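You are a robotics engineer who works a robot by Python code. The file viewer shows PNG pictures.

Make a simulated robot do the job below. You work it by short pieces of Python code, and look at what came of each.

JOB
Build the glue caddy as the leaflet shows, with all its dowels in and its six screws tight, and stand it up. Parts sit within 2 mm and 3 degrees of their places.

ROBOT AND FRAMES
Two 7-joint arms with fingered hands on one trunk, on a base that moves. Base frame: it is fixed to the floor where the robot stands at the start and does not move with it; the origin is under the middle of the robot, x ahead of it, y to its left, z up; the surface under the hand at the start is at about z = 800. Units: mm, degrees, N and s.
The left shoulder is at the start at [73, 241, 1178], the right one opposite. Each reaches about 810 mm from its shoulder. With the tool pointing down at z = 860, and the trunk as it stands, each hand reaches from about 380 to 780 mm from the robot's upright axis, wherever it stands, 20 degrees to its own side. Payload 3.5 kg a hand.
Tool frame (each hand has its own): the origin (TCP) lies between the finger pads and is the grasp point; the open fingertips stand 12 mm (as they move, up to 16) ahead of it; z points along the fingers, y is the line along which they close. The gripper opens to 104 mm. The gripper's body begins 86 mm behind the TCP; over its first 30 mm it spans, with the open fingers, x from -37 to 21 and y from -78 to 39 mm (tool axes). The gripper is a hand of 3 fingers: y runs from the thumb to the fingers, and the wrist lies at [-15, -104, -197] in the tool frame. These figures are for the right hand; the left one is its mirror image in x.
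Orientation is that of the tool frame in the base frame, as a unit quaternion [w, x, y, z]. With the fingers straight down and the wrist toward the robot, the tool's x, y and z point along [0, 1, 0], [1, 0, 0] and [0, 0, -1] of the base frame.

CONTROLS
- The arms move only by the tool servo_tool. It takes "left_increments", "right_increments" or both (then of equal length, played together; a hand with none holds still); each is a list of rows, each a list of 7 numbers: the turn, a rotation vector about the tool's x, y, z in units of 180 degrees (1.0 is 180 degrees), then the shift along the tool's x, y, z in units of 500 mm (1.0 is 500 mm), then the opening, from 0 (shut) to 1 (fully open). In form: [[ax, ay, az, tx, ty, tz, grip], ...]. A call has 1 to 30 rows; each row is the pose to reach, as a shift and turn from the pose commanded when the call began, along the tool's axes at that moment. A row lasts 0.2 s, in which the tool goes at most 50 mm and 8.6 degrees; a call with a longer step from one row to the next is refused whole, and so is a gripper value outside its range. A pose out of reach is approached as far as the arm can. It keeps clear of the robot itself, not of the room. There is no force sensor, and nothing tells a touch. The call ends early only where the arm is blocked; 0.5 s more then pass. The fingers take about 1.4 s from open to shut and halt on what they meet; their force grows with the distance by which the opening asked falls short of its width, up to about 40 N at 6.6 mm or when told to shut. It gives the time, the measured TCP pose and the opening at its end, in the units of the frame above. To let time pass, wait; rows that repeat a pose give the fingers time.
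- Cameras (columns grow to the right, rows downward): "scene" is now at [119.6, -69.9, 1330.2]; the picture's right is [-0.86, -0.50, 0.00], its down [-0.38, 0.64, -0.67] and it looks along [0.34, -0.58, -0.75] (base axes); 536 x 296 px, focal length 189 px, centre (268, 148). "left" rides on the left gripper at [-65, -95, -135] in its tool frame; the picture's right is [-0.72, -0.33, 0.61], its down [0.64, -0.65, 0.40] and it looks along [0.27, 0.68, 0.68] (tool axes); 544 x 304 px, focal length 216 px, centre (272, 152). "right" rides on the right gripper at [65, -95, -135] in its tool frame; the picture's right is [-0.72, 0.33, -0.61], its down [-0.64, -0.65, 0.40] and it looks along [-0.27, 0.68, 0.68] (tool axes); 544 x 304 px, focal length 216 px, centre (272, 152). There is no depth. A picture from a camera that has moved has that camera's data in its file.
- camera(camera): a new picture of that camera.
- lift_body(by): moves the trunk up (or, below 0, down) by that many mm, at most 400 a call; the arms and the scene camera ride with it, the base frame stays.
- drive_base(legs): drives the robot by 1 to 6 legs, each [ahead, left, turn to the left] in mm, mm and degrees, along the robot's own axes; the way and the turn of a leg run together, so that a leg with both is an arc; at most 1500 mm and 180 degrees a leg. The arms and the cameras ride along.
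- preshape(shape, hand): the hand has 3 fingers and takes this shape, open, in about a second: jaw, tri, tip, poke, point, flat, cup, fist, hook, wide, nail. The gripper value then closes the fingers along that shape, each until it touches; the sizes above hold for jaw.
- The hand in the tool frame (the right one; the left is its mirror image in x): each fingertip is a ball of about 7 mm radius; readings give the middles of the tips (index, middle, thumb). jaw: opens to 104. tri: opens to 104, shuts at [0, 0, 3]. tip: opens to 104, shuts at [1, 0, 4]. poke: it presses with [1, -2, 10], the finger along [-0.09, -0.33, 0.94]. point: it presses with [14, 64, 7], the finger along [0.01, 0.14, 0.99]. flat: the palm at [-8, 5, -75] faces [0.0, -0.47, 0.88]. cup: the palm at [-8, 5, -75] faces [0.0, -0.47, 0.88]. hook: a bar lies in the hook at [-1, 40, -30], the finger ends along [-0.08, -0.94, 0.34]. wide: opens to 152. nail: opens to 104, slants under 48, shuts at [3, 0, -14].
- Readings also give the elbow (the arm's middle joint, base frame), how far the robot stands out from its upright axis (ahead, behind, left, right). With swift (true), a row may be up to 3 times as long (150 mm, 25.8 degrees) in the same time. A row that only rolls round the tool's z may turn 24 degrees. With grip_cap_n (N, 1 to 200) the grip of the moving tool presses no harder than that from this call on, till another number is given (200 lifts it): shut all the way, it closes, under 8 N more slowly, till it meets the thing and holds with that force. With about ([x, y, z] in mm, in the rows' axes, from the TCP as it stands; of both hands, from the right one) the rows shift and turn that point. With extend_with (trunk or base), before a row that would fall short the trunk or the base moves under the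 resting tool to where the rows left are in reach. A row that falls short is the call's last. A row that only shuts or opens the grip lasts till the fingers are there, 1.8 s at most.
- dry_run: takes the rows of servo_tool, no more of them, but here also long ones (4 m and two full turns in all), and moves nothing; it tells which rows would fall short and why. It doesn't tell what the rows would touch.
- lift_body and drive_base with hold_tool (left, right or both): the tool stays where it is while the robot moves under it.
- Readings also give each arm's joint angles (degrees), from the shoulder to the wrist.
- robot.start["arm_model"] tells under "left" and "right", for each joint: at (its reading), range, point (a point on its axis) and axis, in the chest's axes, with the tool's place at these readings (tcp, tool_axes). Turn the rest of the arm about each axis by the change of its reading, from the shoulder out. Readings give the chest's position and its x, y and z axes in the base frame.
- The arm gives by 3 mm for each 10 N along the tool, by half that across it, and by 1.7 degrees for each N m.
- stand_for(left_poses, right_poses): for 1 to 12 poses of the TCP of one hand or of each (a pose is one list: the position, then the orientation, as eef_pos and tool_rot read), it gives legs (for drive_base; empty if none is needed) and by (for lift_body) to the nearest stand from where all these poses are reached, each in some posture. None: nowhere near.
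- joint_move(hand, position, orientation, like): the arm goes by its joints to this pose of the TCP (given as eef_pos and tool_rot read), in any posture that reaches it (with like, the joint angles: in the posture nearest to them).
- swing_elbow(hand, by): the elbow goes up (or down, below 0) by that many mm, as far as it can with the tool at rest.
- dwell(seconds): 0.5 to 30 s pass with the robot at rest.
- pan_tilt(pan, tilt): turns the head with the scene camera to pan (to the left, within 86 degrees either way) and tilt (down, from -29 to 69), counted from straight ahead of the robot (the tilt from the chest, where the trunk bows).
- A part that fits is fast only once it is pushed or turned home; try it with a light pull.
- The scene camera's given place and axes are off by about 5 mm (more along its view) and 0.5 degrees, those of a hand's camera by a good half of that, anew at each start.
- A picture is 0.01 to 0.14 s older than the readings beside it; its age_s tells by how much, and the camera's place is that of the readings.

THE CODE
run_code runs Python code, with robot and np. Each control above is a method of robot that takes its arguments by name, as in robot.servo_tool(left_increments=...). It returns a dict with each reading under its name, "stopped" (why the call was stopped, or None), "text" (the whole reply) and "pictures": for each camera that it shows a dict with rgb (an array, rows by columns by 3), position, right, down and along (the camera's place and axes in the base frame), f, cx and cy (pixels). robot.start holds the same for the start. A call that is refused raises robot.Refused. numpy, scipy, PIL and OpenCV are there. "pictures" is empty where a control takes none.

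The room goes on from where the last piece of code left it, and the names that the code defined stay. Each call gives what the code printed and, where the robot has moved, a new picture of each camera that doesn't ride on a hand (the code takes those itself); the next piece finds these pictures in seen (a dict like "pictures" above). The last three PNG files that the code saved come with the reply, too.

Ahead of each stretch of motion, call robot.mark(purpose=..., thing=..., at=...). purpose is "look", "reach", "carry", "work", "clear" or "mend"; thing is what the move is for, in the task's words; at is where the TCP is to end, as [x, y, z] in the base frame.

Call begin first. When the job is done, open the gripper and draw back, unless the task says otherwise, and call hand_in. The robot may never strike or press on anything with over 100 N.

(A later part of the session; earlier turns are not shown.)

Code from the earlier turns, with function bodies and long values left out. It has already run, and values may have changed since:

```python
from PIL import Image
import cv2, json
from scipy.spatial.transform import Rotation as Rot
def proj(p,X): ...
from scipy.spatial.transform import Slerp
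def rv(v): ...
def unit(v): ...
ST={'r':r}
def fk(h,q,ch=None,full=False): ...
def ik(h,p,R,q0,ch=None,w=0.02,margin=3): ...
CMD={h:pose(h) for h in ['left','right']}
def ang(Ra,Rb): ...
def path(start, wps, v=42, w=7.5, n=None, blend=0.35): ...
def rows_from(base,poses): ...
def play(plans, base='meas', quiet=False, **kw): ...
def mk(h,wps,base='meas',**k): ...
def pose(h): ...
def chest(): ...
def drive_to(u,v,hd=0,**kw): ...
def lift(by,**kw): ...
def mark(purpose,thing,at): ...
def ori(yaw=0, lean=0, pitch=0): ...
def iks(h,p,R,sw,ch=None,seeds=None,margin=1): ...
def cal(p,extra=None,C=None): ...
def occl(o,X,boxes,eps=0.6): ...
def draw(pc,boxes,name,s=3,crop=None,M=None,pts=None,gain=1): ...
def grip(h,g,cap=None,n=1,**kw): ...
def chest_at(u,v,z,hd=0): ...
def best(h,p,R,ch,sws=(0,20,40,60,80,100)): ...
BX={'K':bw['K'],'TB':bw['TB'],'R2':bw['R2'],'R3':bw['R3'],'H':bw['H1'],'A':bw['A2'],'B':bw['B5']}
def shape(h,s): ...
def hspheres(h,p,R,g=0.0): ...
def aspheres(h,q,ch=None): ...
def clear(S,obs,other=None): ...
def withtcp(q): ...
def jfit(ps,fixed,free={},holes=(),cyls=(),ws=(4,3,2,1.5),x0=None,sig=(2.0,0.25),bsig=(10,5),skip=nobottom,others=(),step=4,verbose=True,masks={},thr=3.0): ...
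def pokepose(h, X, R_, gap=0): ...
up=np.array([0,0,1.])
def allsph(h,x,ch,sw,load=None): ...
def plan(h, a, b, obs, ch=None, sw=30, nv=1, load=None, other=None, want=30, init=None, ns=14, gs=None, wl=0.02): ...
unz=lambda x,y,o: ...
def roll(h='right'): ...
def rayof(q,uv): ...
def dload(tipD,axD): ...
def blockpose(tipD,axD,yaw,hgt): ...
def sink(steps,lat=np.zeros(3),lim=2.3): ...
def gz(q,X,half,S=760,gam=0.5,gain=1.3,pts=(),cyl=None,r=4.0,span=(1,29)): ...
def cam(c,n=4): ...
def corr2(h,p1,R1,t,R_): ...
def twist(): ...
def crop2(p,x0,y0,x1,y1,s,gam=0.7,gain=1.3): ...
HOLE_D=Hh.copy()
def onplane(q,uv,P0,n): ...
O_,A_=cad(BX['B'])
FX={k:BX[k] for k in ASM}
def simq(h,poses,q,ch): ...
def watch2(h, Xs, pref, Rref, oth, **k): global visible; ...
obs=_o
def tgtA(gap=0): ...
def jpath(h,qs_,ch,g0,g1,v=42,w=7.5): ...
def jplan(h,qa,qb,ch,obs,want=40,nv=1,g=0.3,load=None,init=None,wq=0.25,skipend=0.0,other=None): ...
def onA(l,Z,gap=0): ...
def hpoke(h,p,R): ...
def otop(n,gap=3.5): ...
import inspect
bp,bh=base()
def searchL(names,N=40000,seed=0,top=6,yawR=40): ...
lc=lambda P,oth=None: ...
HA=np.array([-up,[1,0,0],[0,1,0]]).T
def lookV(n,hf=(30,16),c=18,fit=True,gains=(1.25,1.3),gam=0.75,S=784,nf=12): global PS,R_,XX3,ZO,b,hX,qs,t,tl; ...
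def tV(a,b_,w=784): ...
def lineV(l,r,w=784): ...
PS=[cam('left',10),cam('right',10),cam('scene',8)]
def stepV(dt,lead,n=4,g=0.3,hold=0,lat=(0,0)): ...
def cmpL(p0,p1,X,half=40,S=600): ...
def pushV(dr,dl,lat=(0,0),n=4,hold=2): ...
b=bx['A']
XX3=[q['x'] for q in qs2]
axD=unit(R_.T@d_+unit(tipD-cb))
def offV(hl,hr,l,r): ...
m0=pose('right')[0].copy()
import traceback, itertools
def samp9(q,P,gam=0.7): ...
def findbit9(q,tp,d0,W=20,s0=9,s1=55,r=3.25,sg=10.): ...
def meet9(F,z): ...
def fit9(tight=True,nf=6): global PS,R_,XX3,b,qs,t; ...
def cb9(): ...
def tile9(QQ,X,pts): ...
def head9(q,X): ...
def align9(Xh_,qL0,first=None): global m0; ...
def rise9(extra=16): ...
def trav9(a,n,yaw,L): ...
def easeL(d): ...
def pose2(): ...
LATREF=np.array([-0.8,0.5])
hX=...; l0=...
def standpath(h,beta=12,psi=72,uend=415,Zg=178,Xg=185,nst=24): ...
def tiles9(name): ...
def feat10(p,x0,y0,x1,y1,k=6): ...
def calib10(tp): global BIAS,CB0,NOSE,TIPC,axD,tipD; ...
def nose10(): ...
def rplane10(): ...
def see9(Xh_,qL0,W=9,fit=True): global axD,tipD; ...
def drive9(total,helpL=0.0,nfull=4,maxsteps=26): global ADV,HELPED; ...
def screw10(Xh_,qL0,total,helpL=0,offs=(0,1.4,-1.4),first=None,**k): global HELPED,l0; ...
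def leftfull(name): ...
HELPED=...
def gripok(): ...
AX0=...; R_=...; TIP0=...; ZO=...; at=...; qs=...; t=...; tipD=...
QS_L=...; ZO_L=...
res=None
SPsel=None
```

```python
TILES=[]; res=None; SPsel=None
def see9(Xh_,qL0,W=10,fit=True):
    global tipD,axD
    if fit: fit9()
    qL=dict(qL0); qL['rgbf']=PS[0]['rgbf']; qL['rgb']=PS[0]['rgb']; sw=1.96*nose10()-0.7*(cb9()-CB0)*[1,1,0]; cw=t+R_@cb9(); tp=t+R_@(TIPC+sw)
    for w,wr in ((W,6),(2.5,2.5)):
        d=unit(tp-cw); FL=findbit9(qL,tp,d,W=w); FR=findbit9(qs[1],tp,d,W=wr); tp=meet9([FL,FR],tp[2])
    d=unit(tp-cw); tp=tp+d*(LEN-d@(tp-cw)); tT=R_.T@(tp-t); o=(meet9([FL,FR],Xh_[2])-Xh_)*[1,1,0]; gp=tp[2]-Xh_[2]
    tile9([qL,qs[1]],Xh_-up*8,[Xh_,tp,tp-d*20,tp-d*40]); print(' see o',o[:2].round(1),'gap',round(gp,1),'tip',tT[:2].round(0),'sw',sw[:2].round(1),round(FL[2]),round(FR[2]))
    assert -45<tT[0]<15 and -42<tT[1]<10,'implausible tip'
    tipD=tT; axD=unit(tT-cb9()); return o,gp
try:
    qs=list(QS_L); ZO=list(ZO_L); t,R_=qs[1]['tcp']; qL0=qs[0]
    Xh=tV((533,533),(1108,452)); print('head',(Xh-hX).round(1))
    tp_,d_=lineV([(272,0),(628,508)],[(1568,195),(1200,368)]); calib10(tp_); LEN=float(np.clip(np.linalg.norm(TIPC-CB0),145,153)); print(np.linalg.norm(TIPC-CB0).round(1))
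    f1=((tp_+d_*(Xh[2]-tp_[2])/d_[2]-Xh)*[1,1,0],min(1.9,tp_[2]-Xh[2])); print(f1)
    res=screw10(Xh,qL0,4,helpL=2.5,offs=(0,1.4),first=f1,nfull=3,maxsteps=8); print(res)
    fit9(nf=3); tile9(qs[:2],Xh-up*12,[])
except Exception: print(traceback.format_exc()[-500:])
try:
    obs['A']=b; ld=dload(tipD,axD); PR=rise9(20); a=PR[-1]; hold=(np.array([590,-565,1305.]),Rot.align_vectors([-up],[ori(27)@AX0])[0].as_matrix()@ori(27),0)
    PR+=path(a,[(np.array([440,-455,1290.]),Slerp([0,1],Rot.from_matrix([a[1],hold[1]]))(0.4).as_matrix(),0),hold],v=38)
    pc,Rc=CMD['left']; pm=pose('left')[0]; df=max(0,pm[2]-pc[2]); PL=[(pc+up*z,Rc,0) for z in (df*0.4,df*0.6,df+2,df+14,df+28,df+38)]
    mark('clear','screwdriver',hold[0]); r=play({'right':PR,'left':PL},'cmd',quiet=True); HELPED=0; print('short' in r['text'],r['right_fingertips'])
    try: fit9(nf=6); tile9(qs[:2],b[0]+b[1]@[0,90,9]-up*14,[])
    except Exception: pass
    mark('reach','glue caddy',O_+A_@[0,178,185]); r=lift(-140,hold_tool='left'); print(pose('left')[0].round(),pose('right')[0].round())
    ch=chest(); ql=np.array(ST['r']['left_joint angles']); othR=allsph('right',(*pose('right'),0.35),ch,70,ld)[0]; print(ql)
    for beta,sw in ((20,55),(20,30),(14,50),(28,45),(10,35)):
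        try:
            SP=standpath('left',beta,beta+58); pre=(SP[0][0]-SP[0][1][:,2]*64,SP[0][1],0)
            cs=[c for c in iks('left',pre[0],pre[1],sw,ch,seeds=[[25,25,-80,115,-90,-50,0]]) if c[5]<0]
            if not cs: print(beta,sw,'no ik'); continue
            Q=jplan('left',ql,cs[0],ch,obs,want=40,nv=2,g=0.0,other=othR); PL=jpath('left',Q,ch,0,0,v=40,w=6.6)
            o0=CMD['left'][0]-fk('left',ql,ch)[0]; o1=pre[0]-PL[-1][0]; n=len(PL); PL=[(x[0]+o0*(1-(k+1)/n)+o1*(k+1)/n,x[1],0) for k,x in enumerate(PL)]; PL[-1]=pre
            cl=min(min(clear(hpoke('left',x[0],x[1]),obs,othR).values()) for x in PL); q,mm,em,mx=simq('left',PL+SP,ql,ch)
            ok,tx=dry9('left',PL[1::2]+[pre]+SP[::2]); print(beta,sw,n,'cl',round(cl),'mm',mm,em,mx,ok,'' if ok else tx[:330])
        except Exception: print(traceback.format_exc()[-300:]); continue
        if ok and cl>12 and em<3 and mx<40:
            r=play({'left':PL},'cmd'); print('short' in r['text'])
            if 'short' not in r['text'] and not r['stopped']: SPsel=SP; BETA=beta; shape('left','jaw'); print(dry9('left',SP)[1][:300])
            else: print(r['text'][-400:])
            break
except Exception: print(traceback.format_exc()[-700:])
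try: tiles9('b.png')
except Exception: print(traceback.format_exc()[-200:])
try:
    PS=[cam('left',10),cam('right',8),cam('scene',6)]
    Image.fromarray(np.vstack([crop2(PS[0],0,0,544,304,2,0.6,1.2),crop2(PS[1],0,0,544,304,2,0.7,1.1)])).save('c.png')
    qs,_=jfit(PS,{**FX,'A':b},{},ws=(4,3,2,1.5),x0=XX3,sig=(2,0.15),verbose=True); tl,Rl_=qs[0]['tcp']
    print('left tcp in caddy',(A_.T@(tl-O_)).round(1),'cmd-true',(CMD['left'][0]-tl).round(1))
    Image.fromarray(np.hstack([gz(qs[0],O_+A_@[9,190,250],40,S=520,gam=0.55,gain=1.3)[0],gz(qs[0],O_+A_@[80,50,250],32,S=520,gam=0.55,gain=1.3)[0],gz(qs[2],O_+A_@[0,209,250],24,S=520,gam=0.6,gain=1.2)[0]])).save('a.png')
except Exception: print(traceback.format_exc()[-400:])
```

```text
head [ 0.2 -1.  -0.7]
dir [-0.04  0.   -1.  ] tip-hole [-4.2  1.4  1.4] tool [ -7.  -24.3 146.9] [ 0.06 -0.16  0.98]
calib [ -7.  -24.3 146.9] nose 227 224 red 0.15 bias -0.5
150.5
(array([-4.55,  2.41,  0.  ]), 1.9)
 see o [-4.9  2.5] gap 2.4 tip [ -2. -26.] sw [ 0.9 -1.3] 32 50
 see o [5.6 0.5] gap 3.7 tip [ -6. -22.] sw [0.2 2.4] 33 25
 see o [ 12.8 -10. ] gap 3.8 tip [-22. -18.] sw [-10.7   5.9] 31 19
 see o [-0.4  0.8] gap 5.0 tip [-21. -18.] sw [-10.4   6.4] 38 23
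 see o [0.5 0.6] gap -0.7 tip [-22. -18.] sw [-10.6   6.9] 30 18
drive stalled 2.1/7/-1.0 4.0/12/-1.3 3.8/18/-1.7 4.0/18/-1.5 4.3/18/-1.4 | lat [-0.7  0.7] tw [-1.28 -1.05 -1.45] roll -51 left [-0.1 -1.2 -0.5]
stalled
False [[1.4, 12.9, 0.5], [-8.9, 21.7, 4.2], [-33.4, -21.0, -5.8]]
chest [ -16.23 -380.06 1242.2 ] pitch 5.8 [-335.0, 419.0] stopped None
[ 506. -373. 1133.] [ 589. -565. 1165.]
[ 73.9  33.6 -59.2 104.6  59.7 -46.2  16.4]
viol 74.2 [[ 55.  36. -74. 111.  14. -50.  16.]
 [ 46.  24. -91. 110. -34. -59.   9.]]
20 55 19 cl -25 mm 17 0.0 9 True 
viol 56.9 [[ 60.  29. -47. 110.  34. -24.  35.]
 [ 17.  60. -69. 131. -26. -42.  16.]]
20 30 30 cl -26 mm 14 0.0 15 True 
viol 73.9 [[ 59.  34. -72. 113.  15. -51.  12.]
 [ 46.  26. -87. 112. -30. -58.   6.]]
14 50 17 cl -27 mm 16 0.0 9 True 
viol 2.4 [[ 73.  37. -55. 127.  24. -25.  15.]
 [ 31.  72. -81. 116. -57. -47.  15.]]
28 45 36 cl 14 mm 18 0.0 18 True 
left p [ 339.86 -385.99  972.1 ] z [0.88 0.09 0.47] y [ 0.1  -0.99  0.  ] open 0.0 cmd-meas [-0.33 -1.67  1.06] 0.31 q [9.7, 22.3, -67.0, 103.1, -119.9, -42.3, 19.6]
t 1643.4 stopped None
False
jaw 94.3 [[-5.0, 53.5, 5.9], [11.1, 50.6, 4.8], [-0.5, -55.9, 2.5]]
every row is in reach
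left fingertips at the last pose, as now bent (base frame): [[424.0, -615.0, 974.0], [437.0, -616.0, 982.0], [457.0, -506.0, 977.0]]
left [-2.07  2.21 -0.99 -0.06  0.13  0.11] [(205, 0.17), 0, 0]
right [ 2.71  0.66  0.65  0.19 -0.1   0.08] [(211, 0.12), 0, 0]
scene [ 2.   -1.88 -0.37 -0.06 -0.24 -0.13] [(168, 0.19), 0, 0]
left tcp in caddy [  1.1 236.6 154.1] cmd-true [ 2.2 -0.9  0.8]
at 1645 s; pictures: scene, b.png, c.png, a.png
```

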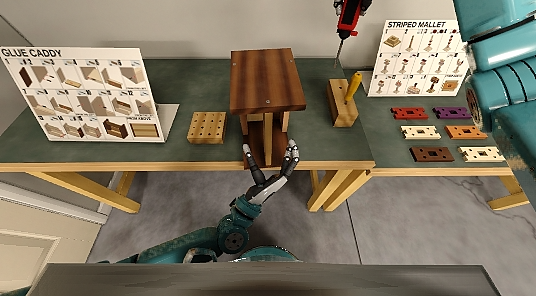

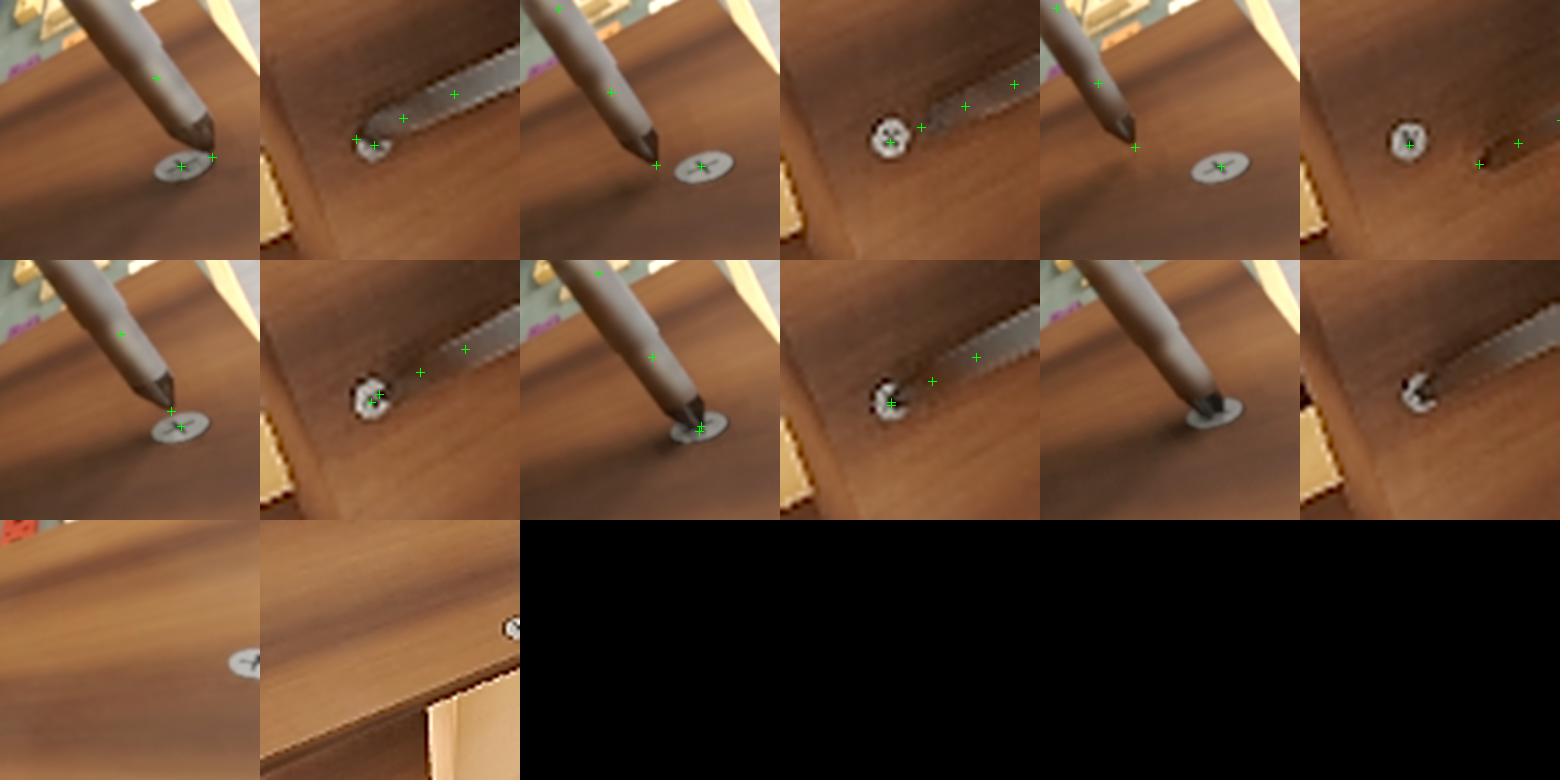

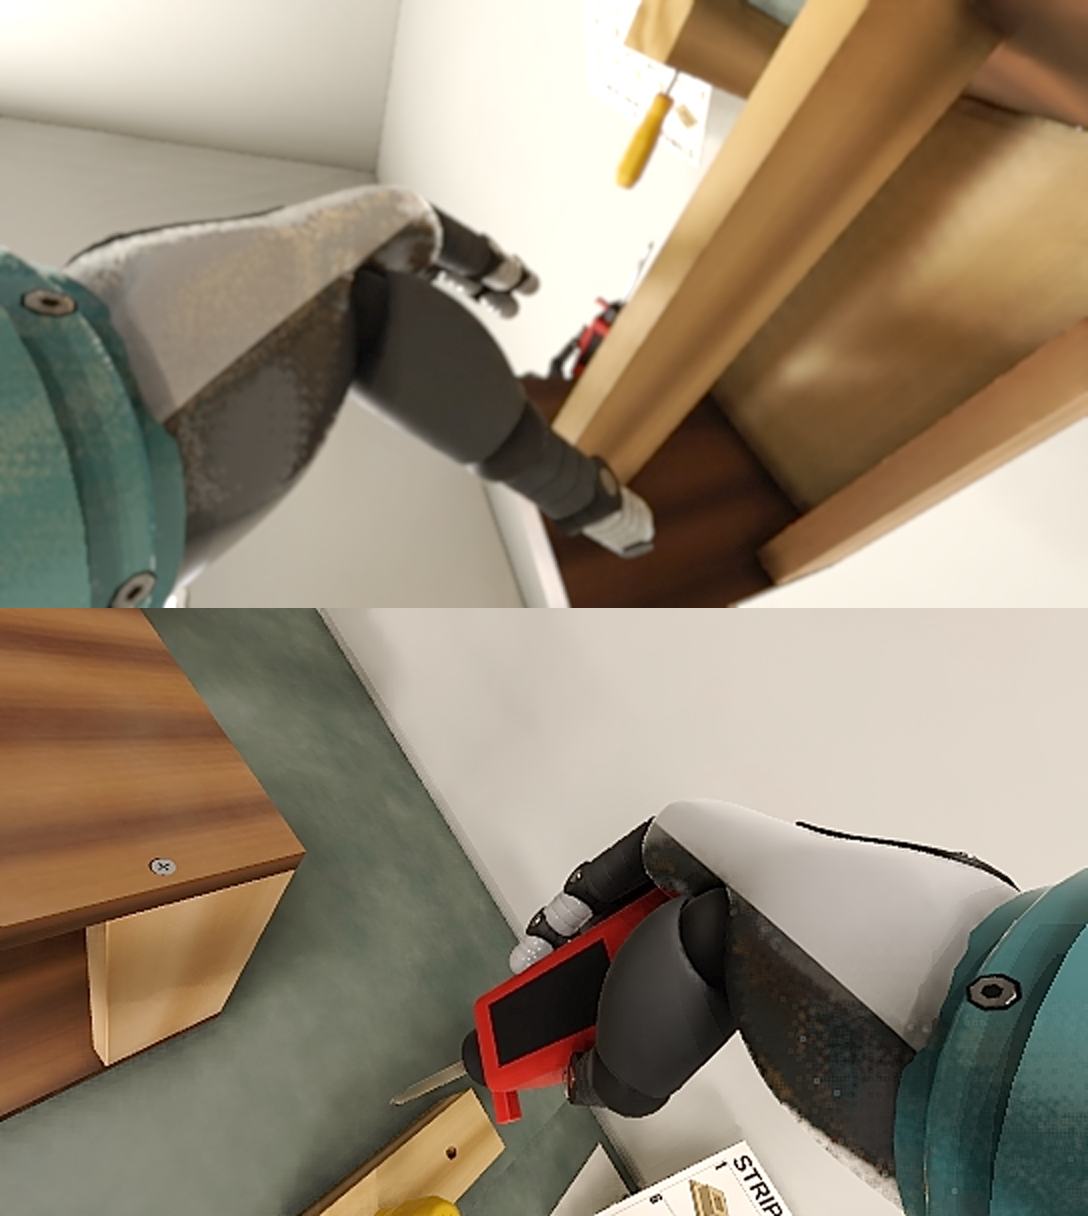

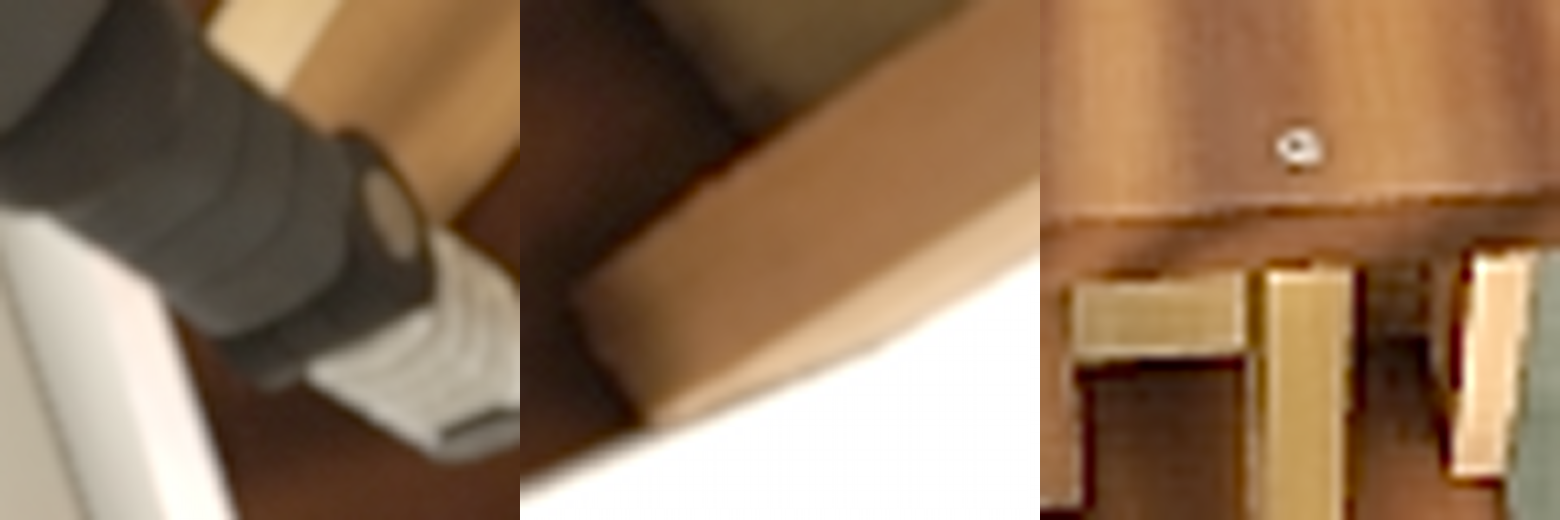

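```python
stood=False; SHOTS=[]
def tipway(phs,beta=28,Zg=181,Xg=178):
    l_=A_[:,0]; f_=-A_[:,1]; E=O_+A_@[0,0,-18]; r_=O_+A_@[0,Zg,Xg]-E; z=f_*np.cos(np.radians(beta))+up*np.sin(np.radians(beta)); y=-l_; R0=np.array([np.cross(y,z),y,z]).T
    return [(E+np.array([0.8,-0.6,0.3])+rv(l_*max(ph,1e-6))@r_*(1-min(1,ph/15)/np.linalg.norm(r_)),rv(l_*max(1e-6,float(np.interp(ph,[0,45,90],[0,43,78]))))@R0,0.0) for ph in phs]
held9=lambda:3<ST['r']['left_opening']<24
dfl=lambda:(CMD['left'][0]-pose('left')[0]).round(1)
def shot9():
    try: SHOTS.append(np.hstack([cam('scene',1)['rgb'][:296,:536],cam('right',1)['rgb'][:296,:536]]).astype(np.uint8))
    except Exception: pass
try:
    t,R_=qs[1]['tcp']; tipD=TIPC+1.96*nose10()-0.7*(cb9()-CB0)*[1,1,0]; axD=unit(tipD-cb9()); print('tip',tipD.round(1))
except Exception: print(traceback.format_exc()[-300:])
try:
    G0=tipway([0])[0]; A1=tipway([0.7,2.5,5.5,9.5,14,18.5,23,27.5,32,36,39.5,42]); A2=tipway([43.5,46.5,50.5,55,59.5,64,68.5,73,77,80.5,83.5,86,88,89.3,90]); A2[-1]=(A2[-1][0]-up*1.0,A2[-1][1],0.0)
    PA=mk('left',[(G0[0]-G0[1][:,2]*25,G0[1],0.62),(G0[0],G0[1],0.42)],'cmd',n=5); ok,tx=dry9('left',PA+A1); assert ok,tx
    s1=simq('left',PA+A1,np.array(ST['r']['left_joint angles']),chest()); s2=simq('left',A2,ik('left',A1[-1][0],A1[-1][1],s1[0],chest_at(78,bp[1],1242,bh),margin=1)[0],chest_at(78,bp[1],1242,bh)); print(s1[1:],s2[0].round(),s2[1:])
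    mark('reach','glue caddy',G0[0]); r=play({'left':PA},'cmd',quiet=True); assert 'short' not in r['text'] and not r['stopped'],r['text'][-300:]
    r=grip('left',0.0,cap=40,quiet=True); print('opening',r['left_opening'],dfl()); assert held9()
    mark('carry','glue caddy',A2[-1][0]); r=play({'left':A1},'cmd',quiet=True); print('half',r['left_opening'],dfl(),r['left_fingertips'],'short' in r['text']); shot9(); assert held9() and not r['stopped']
    r=drive_to(78,bp[1],bh,hold_tool='both'); print('after drive',r['left_opening'],(pose('left')[0]-A1[-1][0]).round(1),round(ang(pose('left')[1],A1[-1][1]),1),pose('right')[0].round()); assert held9()
    P2=A2 if np.linalg.norm(pose('left')[0]-A2[0][0])<40 and ang(pose('left')[1],A2[0][1])<8 else mk('left',[A2[0]],'cmd')+A2[1:]
    ok,tx=dry9('left',P2); print(ok,'' if ok else tx[:300])
    r=play({'left':P2},'cmd',quiet=True,**({} if ok else {'extend_with':'base'})); print('down',r['left_opening'],dfl(),r['left_fingertips'],'short' in r['text']); assert 'short' not in r['text'] and not r['stopped'],r['text'][-300:]
    for k in range(3):
        if dfl()[2]<-1.0: break
        pc,Rc=CMD['left']; play({'left':[(pc-up*2.5,Rc,0.0)]},'cmd',quiet=True); print(' settle',dfl())
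    shot9(); stood=held9()
except Exception: print(traceback.format_exc()[-700:])
E_=O_+A_@[0,0,-18]; R90=rv(A_[:,0]*90); STAND={k:(E_+R90@(v[0]-E_),R90@v[1],v[2]) for k,v in {**FX,'A':b}.items()}
try:
    if stood:
        pc,Rc=CMD['left']; dw=unit(-Rc[:,2]+up*0.6); mark('clear','glue caddy',pc+dw*80); grip('left',0.5,quiet=True)
        for k in ('B','F','R3','R2','H','A'): obs.pop(k,None)
        obs['caddy']=(E_-A_[:,1]*143+up*105,A_,(160,286,210)); ch=chest(); ld=dload(tipD,axD); hov=blockpose(tipD,axD,52,32); ins=blockpose(tipD,axD,52,-64)
        WD=[(pc+dw*d,Rc,0.5) for d in (8,28,55,80)]; PL=WD
        try:
            oth=np.vstack([allsph('right',(x[0],x[1],0.5),ch,60,ld)[0] for x in (hov,ins,(hov[0]+up*60,hov[1]),pose('right'))]); Xs=np.array([HOLE_D+up*d for d in (0,30,60,90)])
            def sc9(c):
                d=c['position']-HOLE_D; return 1000*float(np.any(occl(c['position'],Xs,[obs['caddy'],obs['yellow']])))+2*abs(np.degrees(np.arctan2(d[1],d[0]))-110)
            for p_,Rw in watch2('left',Xs,np.array([680,-430,1090.]),rv([0,0,-12])@Rc,oth,N=2500,sp=50,sr=18,minc=30,sw=50,top=3,g=0.1,score=sc9,wt=0.8):
                Pm=path(WD[-1],[((WD[-1][0]+p_)/2+up*15,Slerp([0,1],Rot.from_matrix([Rc,Rw]))(0.5).as_matrix(),0.3),(p_,Rw,0.05)])
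                cl=min(min(clear(allsph('left',x,ch,50)[0],obs,oth).values()) for x in Pm); ok,tx=dry9('left',WD+Pm); print('watch',round(cl),ok)
                if ok and cl>12: PL=WD+Pm; break
        except Exception: print(traceback.format_exc()[-400:])
        pr,Rr=CMD['right']; sl=Slerp([0,1],Rot.from_matrix([Rr,hov[1]]))
        PR=mk('right',[(np.array([668,-618,1150.]),sl(0.6).as_matrix(),0.0),(hov[0]+up*38,hov[1],0.0),(hov[0],hov[1],0.0)],'cmd',v=32); c1=lc(PR); c2=[round(min(clear(hspheres('right',x[0],x[1],0.3),obs).values())) for x in PR]; ok,tx=dry9('right',PR); print(c1,c2,ok,'' if ok else tx[:300])
        r=play({'left':WD},'cmd',quiet=True); mv={'left':PL[len(WD):]} if len(PL)>len(WD) else {}
        if ok and min(c1)>10 and min(c2)>8: mv['right']=PR; mark('carry','screwdriver',ins[0])
        if mv: r=play(mv,'cmd'); print('short' in r['text'],r['right_fingertips'])
except Exception: print(traceback.format_exc()[-700:])
def fitTB(nf=8):
    global PS,qs,t,R_
    PS=[cam('left',nf),cam('right',nf),cam('scene',4)]
    try: qs,_=jfit(PS,{'TB':BX['TB']},{},ws=(4,3,2,1.5),x0=XX3,sig=(2,0.15),verbose=False)
    except Exception: print('fit failed'); qs=[dict(withtcp(cal(p,x)),x=x) for p,x in zip(PS,XX3)]
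    t,R_=qs[1]['tcp']
def lookH(hf=(30,26),c=25):
    global ZO,QS_L,ZO_L,hX
    fitTB(12); hX=HOLE_D; Z=[gz(q,HOLE_D+up*c,k,S=784,gam=0.8,gain=1.05,pts=[HOLE_D,t+R_@tipD]) for q,k in zip(qs,hf)]; ZO=[z[1] for z in Z]; QS_L=list(qs); ZO_L=list(ZO)
    Image.fromarray(np.hstack([z[0] for z in Z])).save('a.png'); print('tip-hole',(t+R_@tipD-HOLE_D).round(1),'cmd-true',(CMD['right'][0]-t).round(1),[q['x'].round(1)[:3] for q in qs])
try: lookH()
except Exception: print(traceback.format_exc()[-400:])
try: Image.fromarray(np.vstack(SHOTS)).save('b.png')
except Exception: print('no shots')
try:
    ims=[crop2(PS[0],0,0,544,304,2,0.8,1.05),crop2(PS[1],0,0,544,304,2,0.8,1.05)]
    Image.fromarray(np.vstack(ims)).save('c.png')
    d_=draw(qs[2],STAND,None,2,gain=1.1); Image.fromarray(np.vstack([im[:,:1072] for im in ims+[d_]])).save('c.png')
except Exception: print(traceback.format_exc()[-300:])
```

```text
tip [-14.4 -19.6 146.9]
(30, np.float64(0.0), 20) [ 71.  13. -59.  61.  61. -45. -61.] (15, np.float64(0.0), 7)
tips [[-4.7, 12.7, 4.3], [15.2, 11.9, 4.1], [-0.3, -13.6, 1.4]]
opening 8.2 [-0.3 -0.2  1. ]
half 8.3 [-3.5  2.6  1.8] [[-5.9, 11.9, 4.2], [9.9, 11.0, 4.3], [-0.3, -13.6, 1.4]] False
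base T (array([  78.42, -384.96,    0.  ]), -0.1999999999999993) stopped None
after drive 8.2 [ 3.8 -2.6 -1.4] 0.5 [ 592. -565. 1164.]
True 
down 8.1 [ 0.9 -0.3 -1.1] [[-5.8, 11.1, 3.4], [8.4, 11.8, 4.5], [-1.4, -14.8, 3.0]] False
tips [[-5.8, 31.5, 3.5], [11.2, 32.5, 4.3], [-0.1, -34.4, 4.1]]
303 tcp [ 763. -538. 1031.] z [ 0.67 -0.02 -0.74] y [ 0.27 -0.93  0.27] cam [ 604. -471. 1067.] dist 259 turn 27
304 tcp [ 762. -541. 1034.] z [ 0.67 -0.07 -0.73] y [ 0.32 -0.87  0.37] cam [ 600. -479. 1063.] dist 251 turn 33
304 tcp [ 759. -544. 1028.] z [ 0.64 -0.1  -0.76] y [ 0.26 -0.91  0.33] cam [ 603. -470. 1064.] dist 258 turn 29
watch 29 True
[58, 50, 59, 69, 70, 68, 42, 29] [157, 147, 141, 130, 108, 85, 61, 52] True 
left p [ 760.1  -536.03 1031.9 ] z [ 0.67 -0.03 -0.74] y [ 0.27 -0.93  0.27] open 3.0 cmd-meas [ 3.18 -2.36 -0.57] 0.07 q [77.5, -11.6, -68.0, 43.5, 39.0, -31.0, -20.6]
right p [ 661.47 -653.92 1048.2 ] z [ 0.09  0.09 -0.99] y [0.61 0.78 0.12] open 22.7 cmd-meas [ 0.93 -1.49  1.26] 0.32 q [58.6, 39.1, -24.6, 81.2, 75.5, -81.8, -33.2]
t 1663.0 stopped None
False [[4.7, 12.1, 2.2], [-8.4, 21.9, 4.1], [-32.8, -21.0, -5.4]]
tip-hole [ 2.8  1.4 31.6] cmd-true [-2.2 -0.8  0.4] [array([ 0.6, -0.8, -1.2]), array([1.7, 0.6, 0.3]), array([ 0.3,  1. , -0.1])]
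at 1663 s; pictures: scene, a.png, b.png, c.png
```

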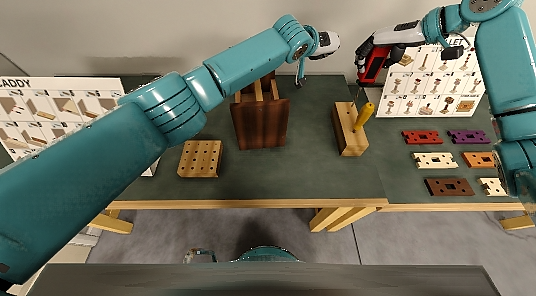

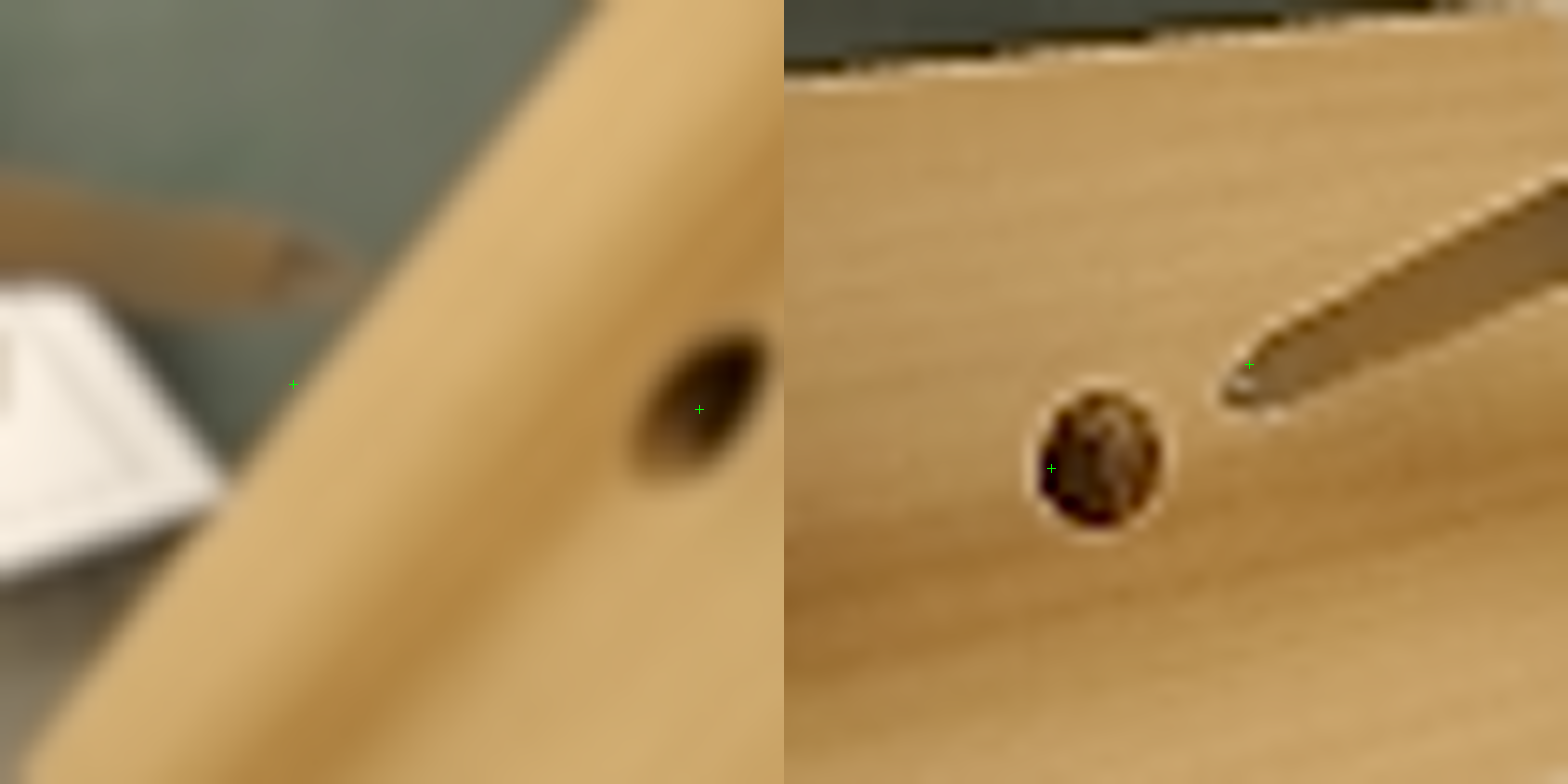

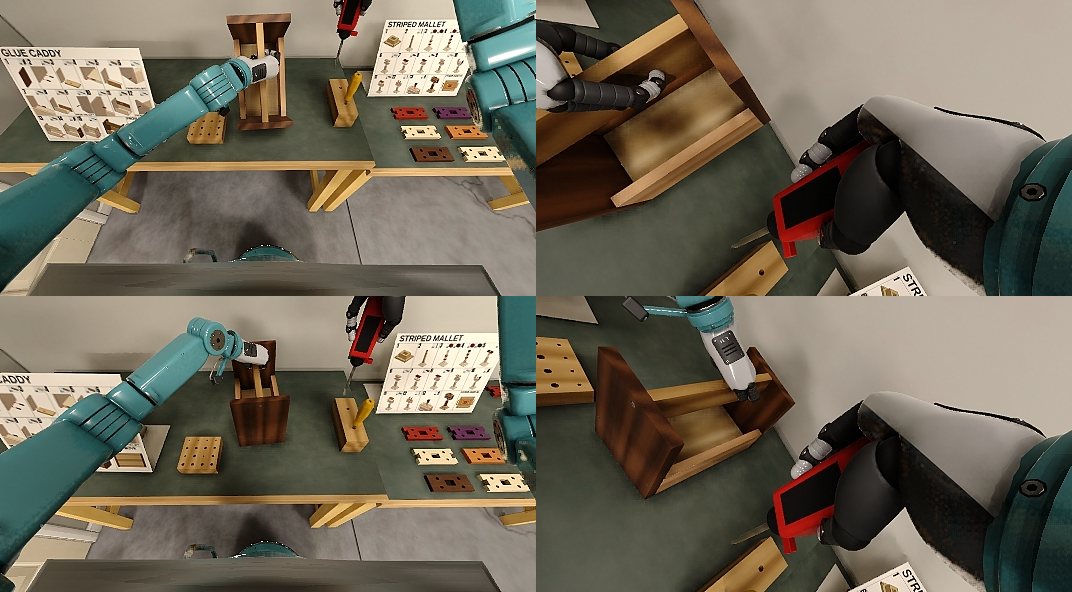

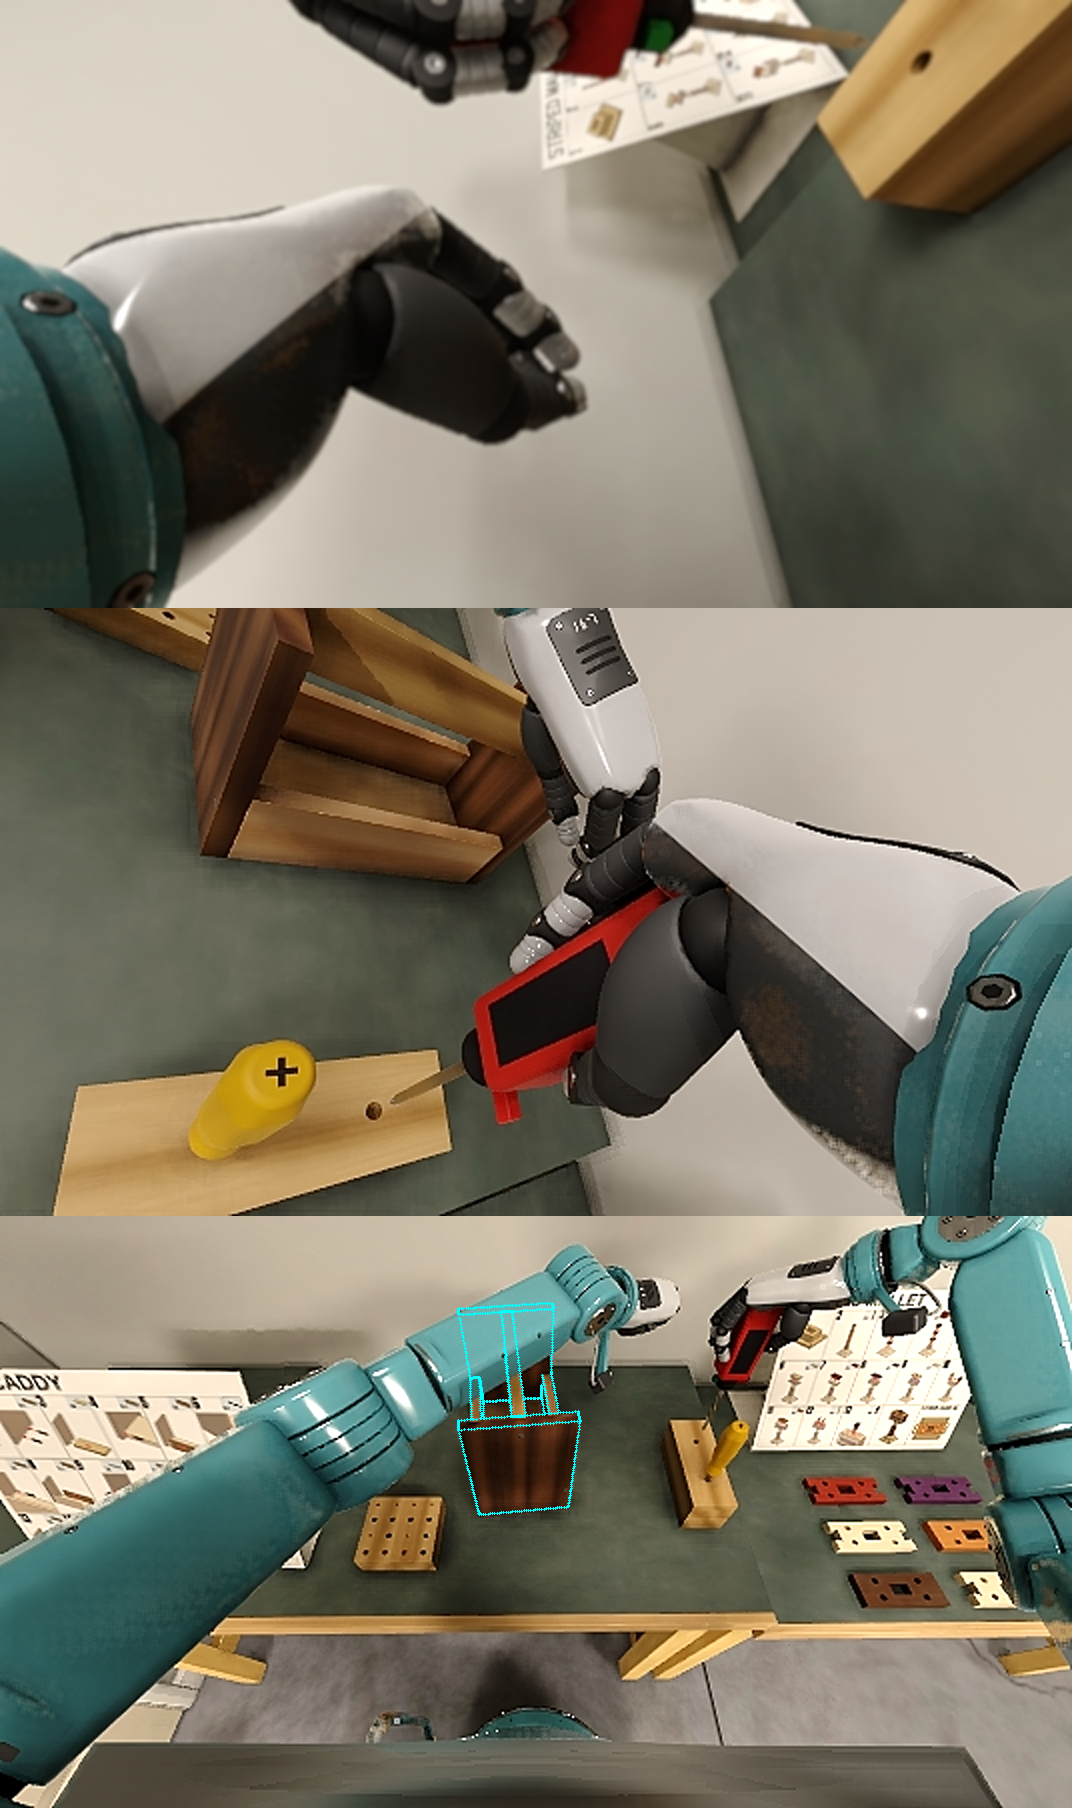

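```python
TILES=[]; seated=False; SHOTS=[]
def shiftq(q,P):
    d=(HOLE_D-P)*[1,1,0]; q2=dict(q); q2['position']=np.array(q['position'])+d; q2['tcp']=(q['tcp'][0]+d,q['tcp'][1]); return q2
def holeq(q,rad=9):
    g=np.arange(-17,17.01,0.25); P=HOLE_D+g[:,None,None]*np.array([1.,0,0])+g[None,:,None]*np.array([0,1.,0]); rr=np.hypot(g[:,None],g[None,:])
    V,ok=samp9(q,P,gam=1.0); Y=V.mean(-1); w=-np.minimum(Y,0.6*np.median(Y)).astype(np.float32); k=(rr<6).astype(np.float32)[40:-40,40:-40]
    C=cv2.filter2D(w,-1,k/k.sum(),borderType=cv2.BORDER_REPLICATE)-1000*(rr>rad); i,j=np.unravel_index(C.argmax(),C.shape); return P[i,j]
def see11():
    global PS,qs,t,R_
    PS=[cam('left',6),cam('right',6)]; q=dict(withtcp(cal(PS[1],XX3[1]))); q=shiftq(q,HOLE_D+DH); P=holeq(q,4.5); q=shiftq(q,P); qs=[qL0,q]; t,R_=q['tcp']
    return see9(HOLE_D,qL0,fit=False)
try:
    ZO=list(ZO_L); hX=HOLE_D; q0=[dict(withtcp(cal(p,x))) for p,x in zip(PS[:2],XX3)]
    Pm=[onplane(q0[0],unz(700,405,ZO[0]),HOLE_D,up),onplane(q0[1],unz(1100-784,458,ZO[1]),HOLE_D,up)]; DH=(Pm[1]-HOLE_D)*[1,1,0]
    qs=[shiftq(q,P) for q,P in zip(q0,Pm)]; qL0=qs[0]; t,R_=qs[1]['tcp']; print([(P-HOLE_D).round(1) for P in Pm],(holeq(qs[1],4.5)-HOLE_D).round(1))
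    tp_,d_=lineV([(0,232),(365,280)],[(1568,232),(1280,372)]); calib10(tp_); LEN=float(np.clip(np.linalg.norm(TIPC-CB0),146,153)); tipD=CB0+unit(TIPC-CB0)*LEN
    o=(tp_-HOLE_D)*[1,1,0]; gp=(t+R_@tipD-HOLE_D)[2]; print(o.round(1),round(gp,1),round(LEN,1)); inside=False; assert 18<gp<45
    for it in range(10):
        pc,Rc=CMD['right']
        if gp>9 or np.linalg.norm(o)>2.8:
            R1=Rot.align_vectors([-up],[R_@axD])[0].as_matrix()@R_; p2,R2=corr2('right',HOLE_D+up*5.5-R1@tipD,R1,t,R_)
            play({'right':mk('right',[(p2,R2,0)],'cmd',n=4 if gp>10 else 2)},'cmd',quiet=True)
        else:
            dz=max(gp,2)+8; free=sink([(-dz,3)],lat=-o*0.6,lim=2.2)
            if free:
                try: o2,g2=see11(); inside=np.linalg.norm(o2)<5.0
                except Exception: inside=True
            if inside: break
            pc,Rc=CMD['right']; mark('mend','screwdriver',pc+up*dz); play({'right':[(pc+up*dz*f,Rc,0) for f in (0.5,1)]},'cmd',quiet=True)
        o,gp=see11()
    if inside:
        z0=pose('right')[0][2]; free=sink([(-11,2),(-12,2),(-12,2),(-11,2),(-6,2),(-3,1),(-3,1),(-3,1)],lim=2.0); dep=8+z0-pose('right')[0][2]; print('depth',round(dep,1),free); seated=dep>55
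        pc,Rc=CMD['right']; df=(pose('right')[0]-pc)[2]
        if df>0.5: play({'right':[(pc+up*(df+0.8),Rc,0)]},'cmd',quiet=True)
except Exception: print(traceback.format_exc()[-700:])
try:
    if seated:
        pc,Rc=CMD['right']; mark('clear','screwdriver',pc+up*110); grip('right',0.78,quiet=True)
        r=play({'right':[(pc+up*z,Rc,0.78) for z in (8,28,56,84,110)]},'cmd',quiet=True); SHOTS=[cam('left',3),cam('right',3)]
        obs['red']=(np.array([HOLE_D[0],HOLE_D[1],948.]),np.eye(3),(52,52,158)); ch=chest(); pl,Rl=CMD['left']; pr,Rr=CMD['right']
        PR=mk('right',[(pr+[-12,0,32],Rr,0.78),(np.array([545,-625,1140.]),ori(35),0.8)],'cmd')
        Rl2=rv([0,0,15])@Rl; PL=mk('left',[(pl+[-25,35,75],Rl,0.25),(np.array([660,-370,1160.]),rv([0,0,8])@Rl,0.5),(np.array([560,-270,1160.]),Rl2,0.8)],'cmd'); mv={}
        for h,P_ in (('left',PL),('right',PR)):
            cl=min(min(clear(allsph(h,x,ch,55)[0],obs).values()) for x in P_); ok,tx=dry9(h,P_); print(h,round(cl),ok,'' if ok else tx[:200])
            if ok and cl>8: mv[h]=P_
        n=max(len(PL),len(PR)); ex=lambda P:P+[P[-1]]*(n-len(P)); cc=min(clear(allsph('left',x,ch,55)[0],{},allsph('right',y,ch,55)[0])['other'] for x,y in zip(ex(PL),ex(PR))); print('between',round(cc))
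        if mv and cc>10: mark('clear','glue caddy',PL[-1][0]); r=play(mv,'cmd'); print('short' in r['text'])
except Exception: print(traceback.format_exc()[-600:])
try: tiles9('b.png')
except Exception: print('no tiles')
try:
    if not seated: lookH(c=10)
    PF=[cam('left',8),cam('right',8),cam('scene',8)]
    Image.fromarray(np.vstack([np.hstack([crop2(p,0,0,536,296,1.5,0.8,1.05) for p in pp]) for pp in ([SHOTS] if SHOTS else [])+[PF[:2]]])).save('c.png')
    if seated: Image.fromarray(crop2(PF[2],150,10,450,200,4.5,0.75,1.1)).save('a.png')
except Exception: print(traceback.format_exc()[-400:])
```

```text
[array([ 4. , -2.7,  0. ]), array([5.2, 1.4, 0. ])] [-0.5 -0.5  0. ]
dir [-0.04 -0.02 -1.  ] tip-hole [-3.2 -0.8 30.5] tool [-14.4 -22.3 147.4] [ 0.05 -0.17  0.98]
calib [-14.4 -22.3 147.4] nose 231 226 red 0.16 bias -0.2
[-3.2 -0.8  0. ] 30.5 150.0
 see o [-1.7 -1.3] gap 5.1 tip [-14. -22.] sw [0. 0.] 24 48
[ 665.2 -654.1 1009.9] [ 1.7 -0.7  1.5] -47
 see o [ 0.9 -0.9] gap -7.6 tip [-16. -22.] sw [0. 0.] 24 37
[ 666.7 -655.6 1000.4] [0.3 0.9 0. ] -47
[ 665.4 -655.9  987.6] [1.5 1.2 0.8] -47
[ 665.1 -654.5  977.3] [ 1.8 -0.2 -0.9] -47
[ 665.6 -653.7  968.4] [ 1.3 -1.1 -3. ] -51
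depth 49.5 False
tip-hole [  1.4  -1.7 -48.7] cmd-true [ 3.3 -0.2 -0.4] [array([ 0.6, -0.9, -1.2]), array([ 0.1,  0.5, -1.9]), array([ 0. ,  1. , -0.6])]
at 1669 s; pictures: scene, b.png, a.png, c.png
```

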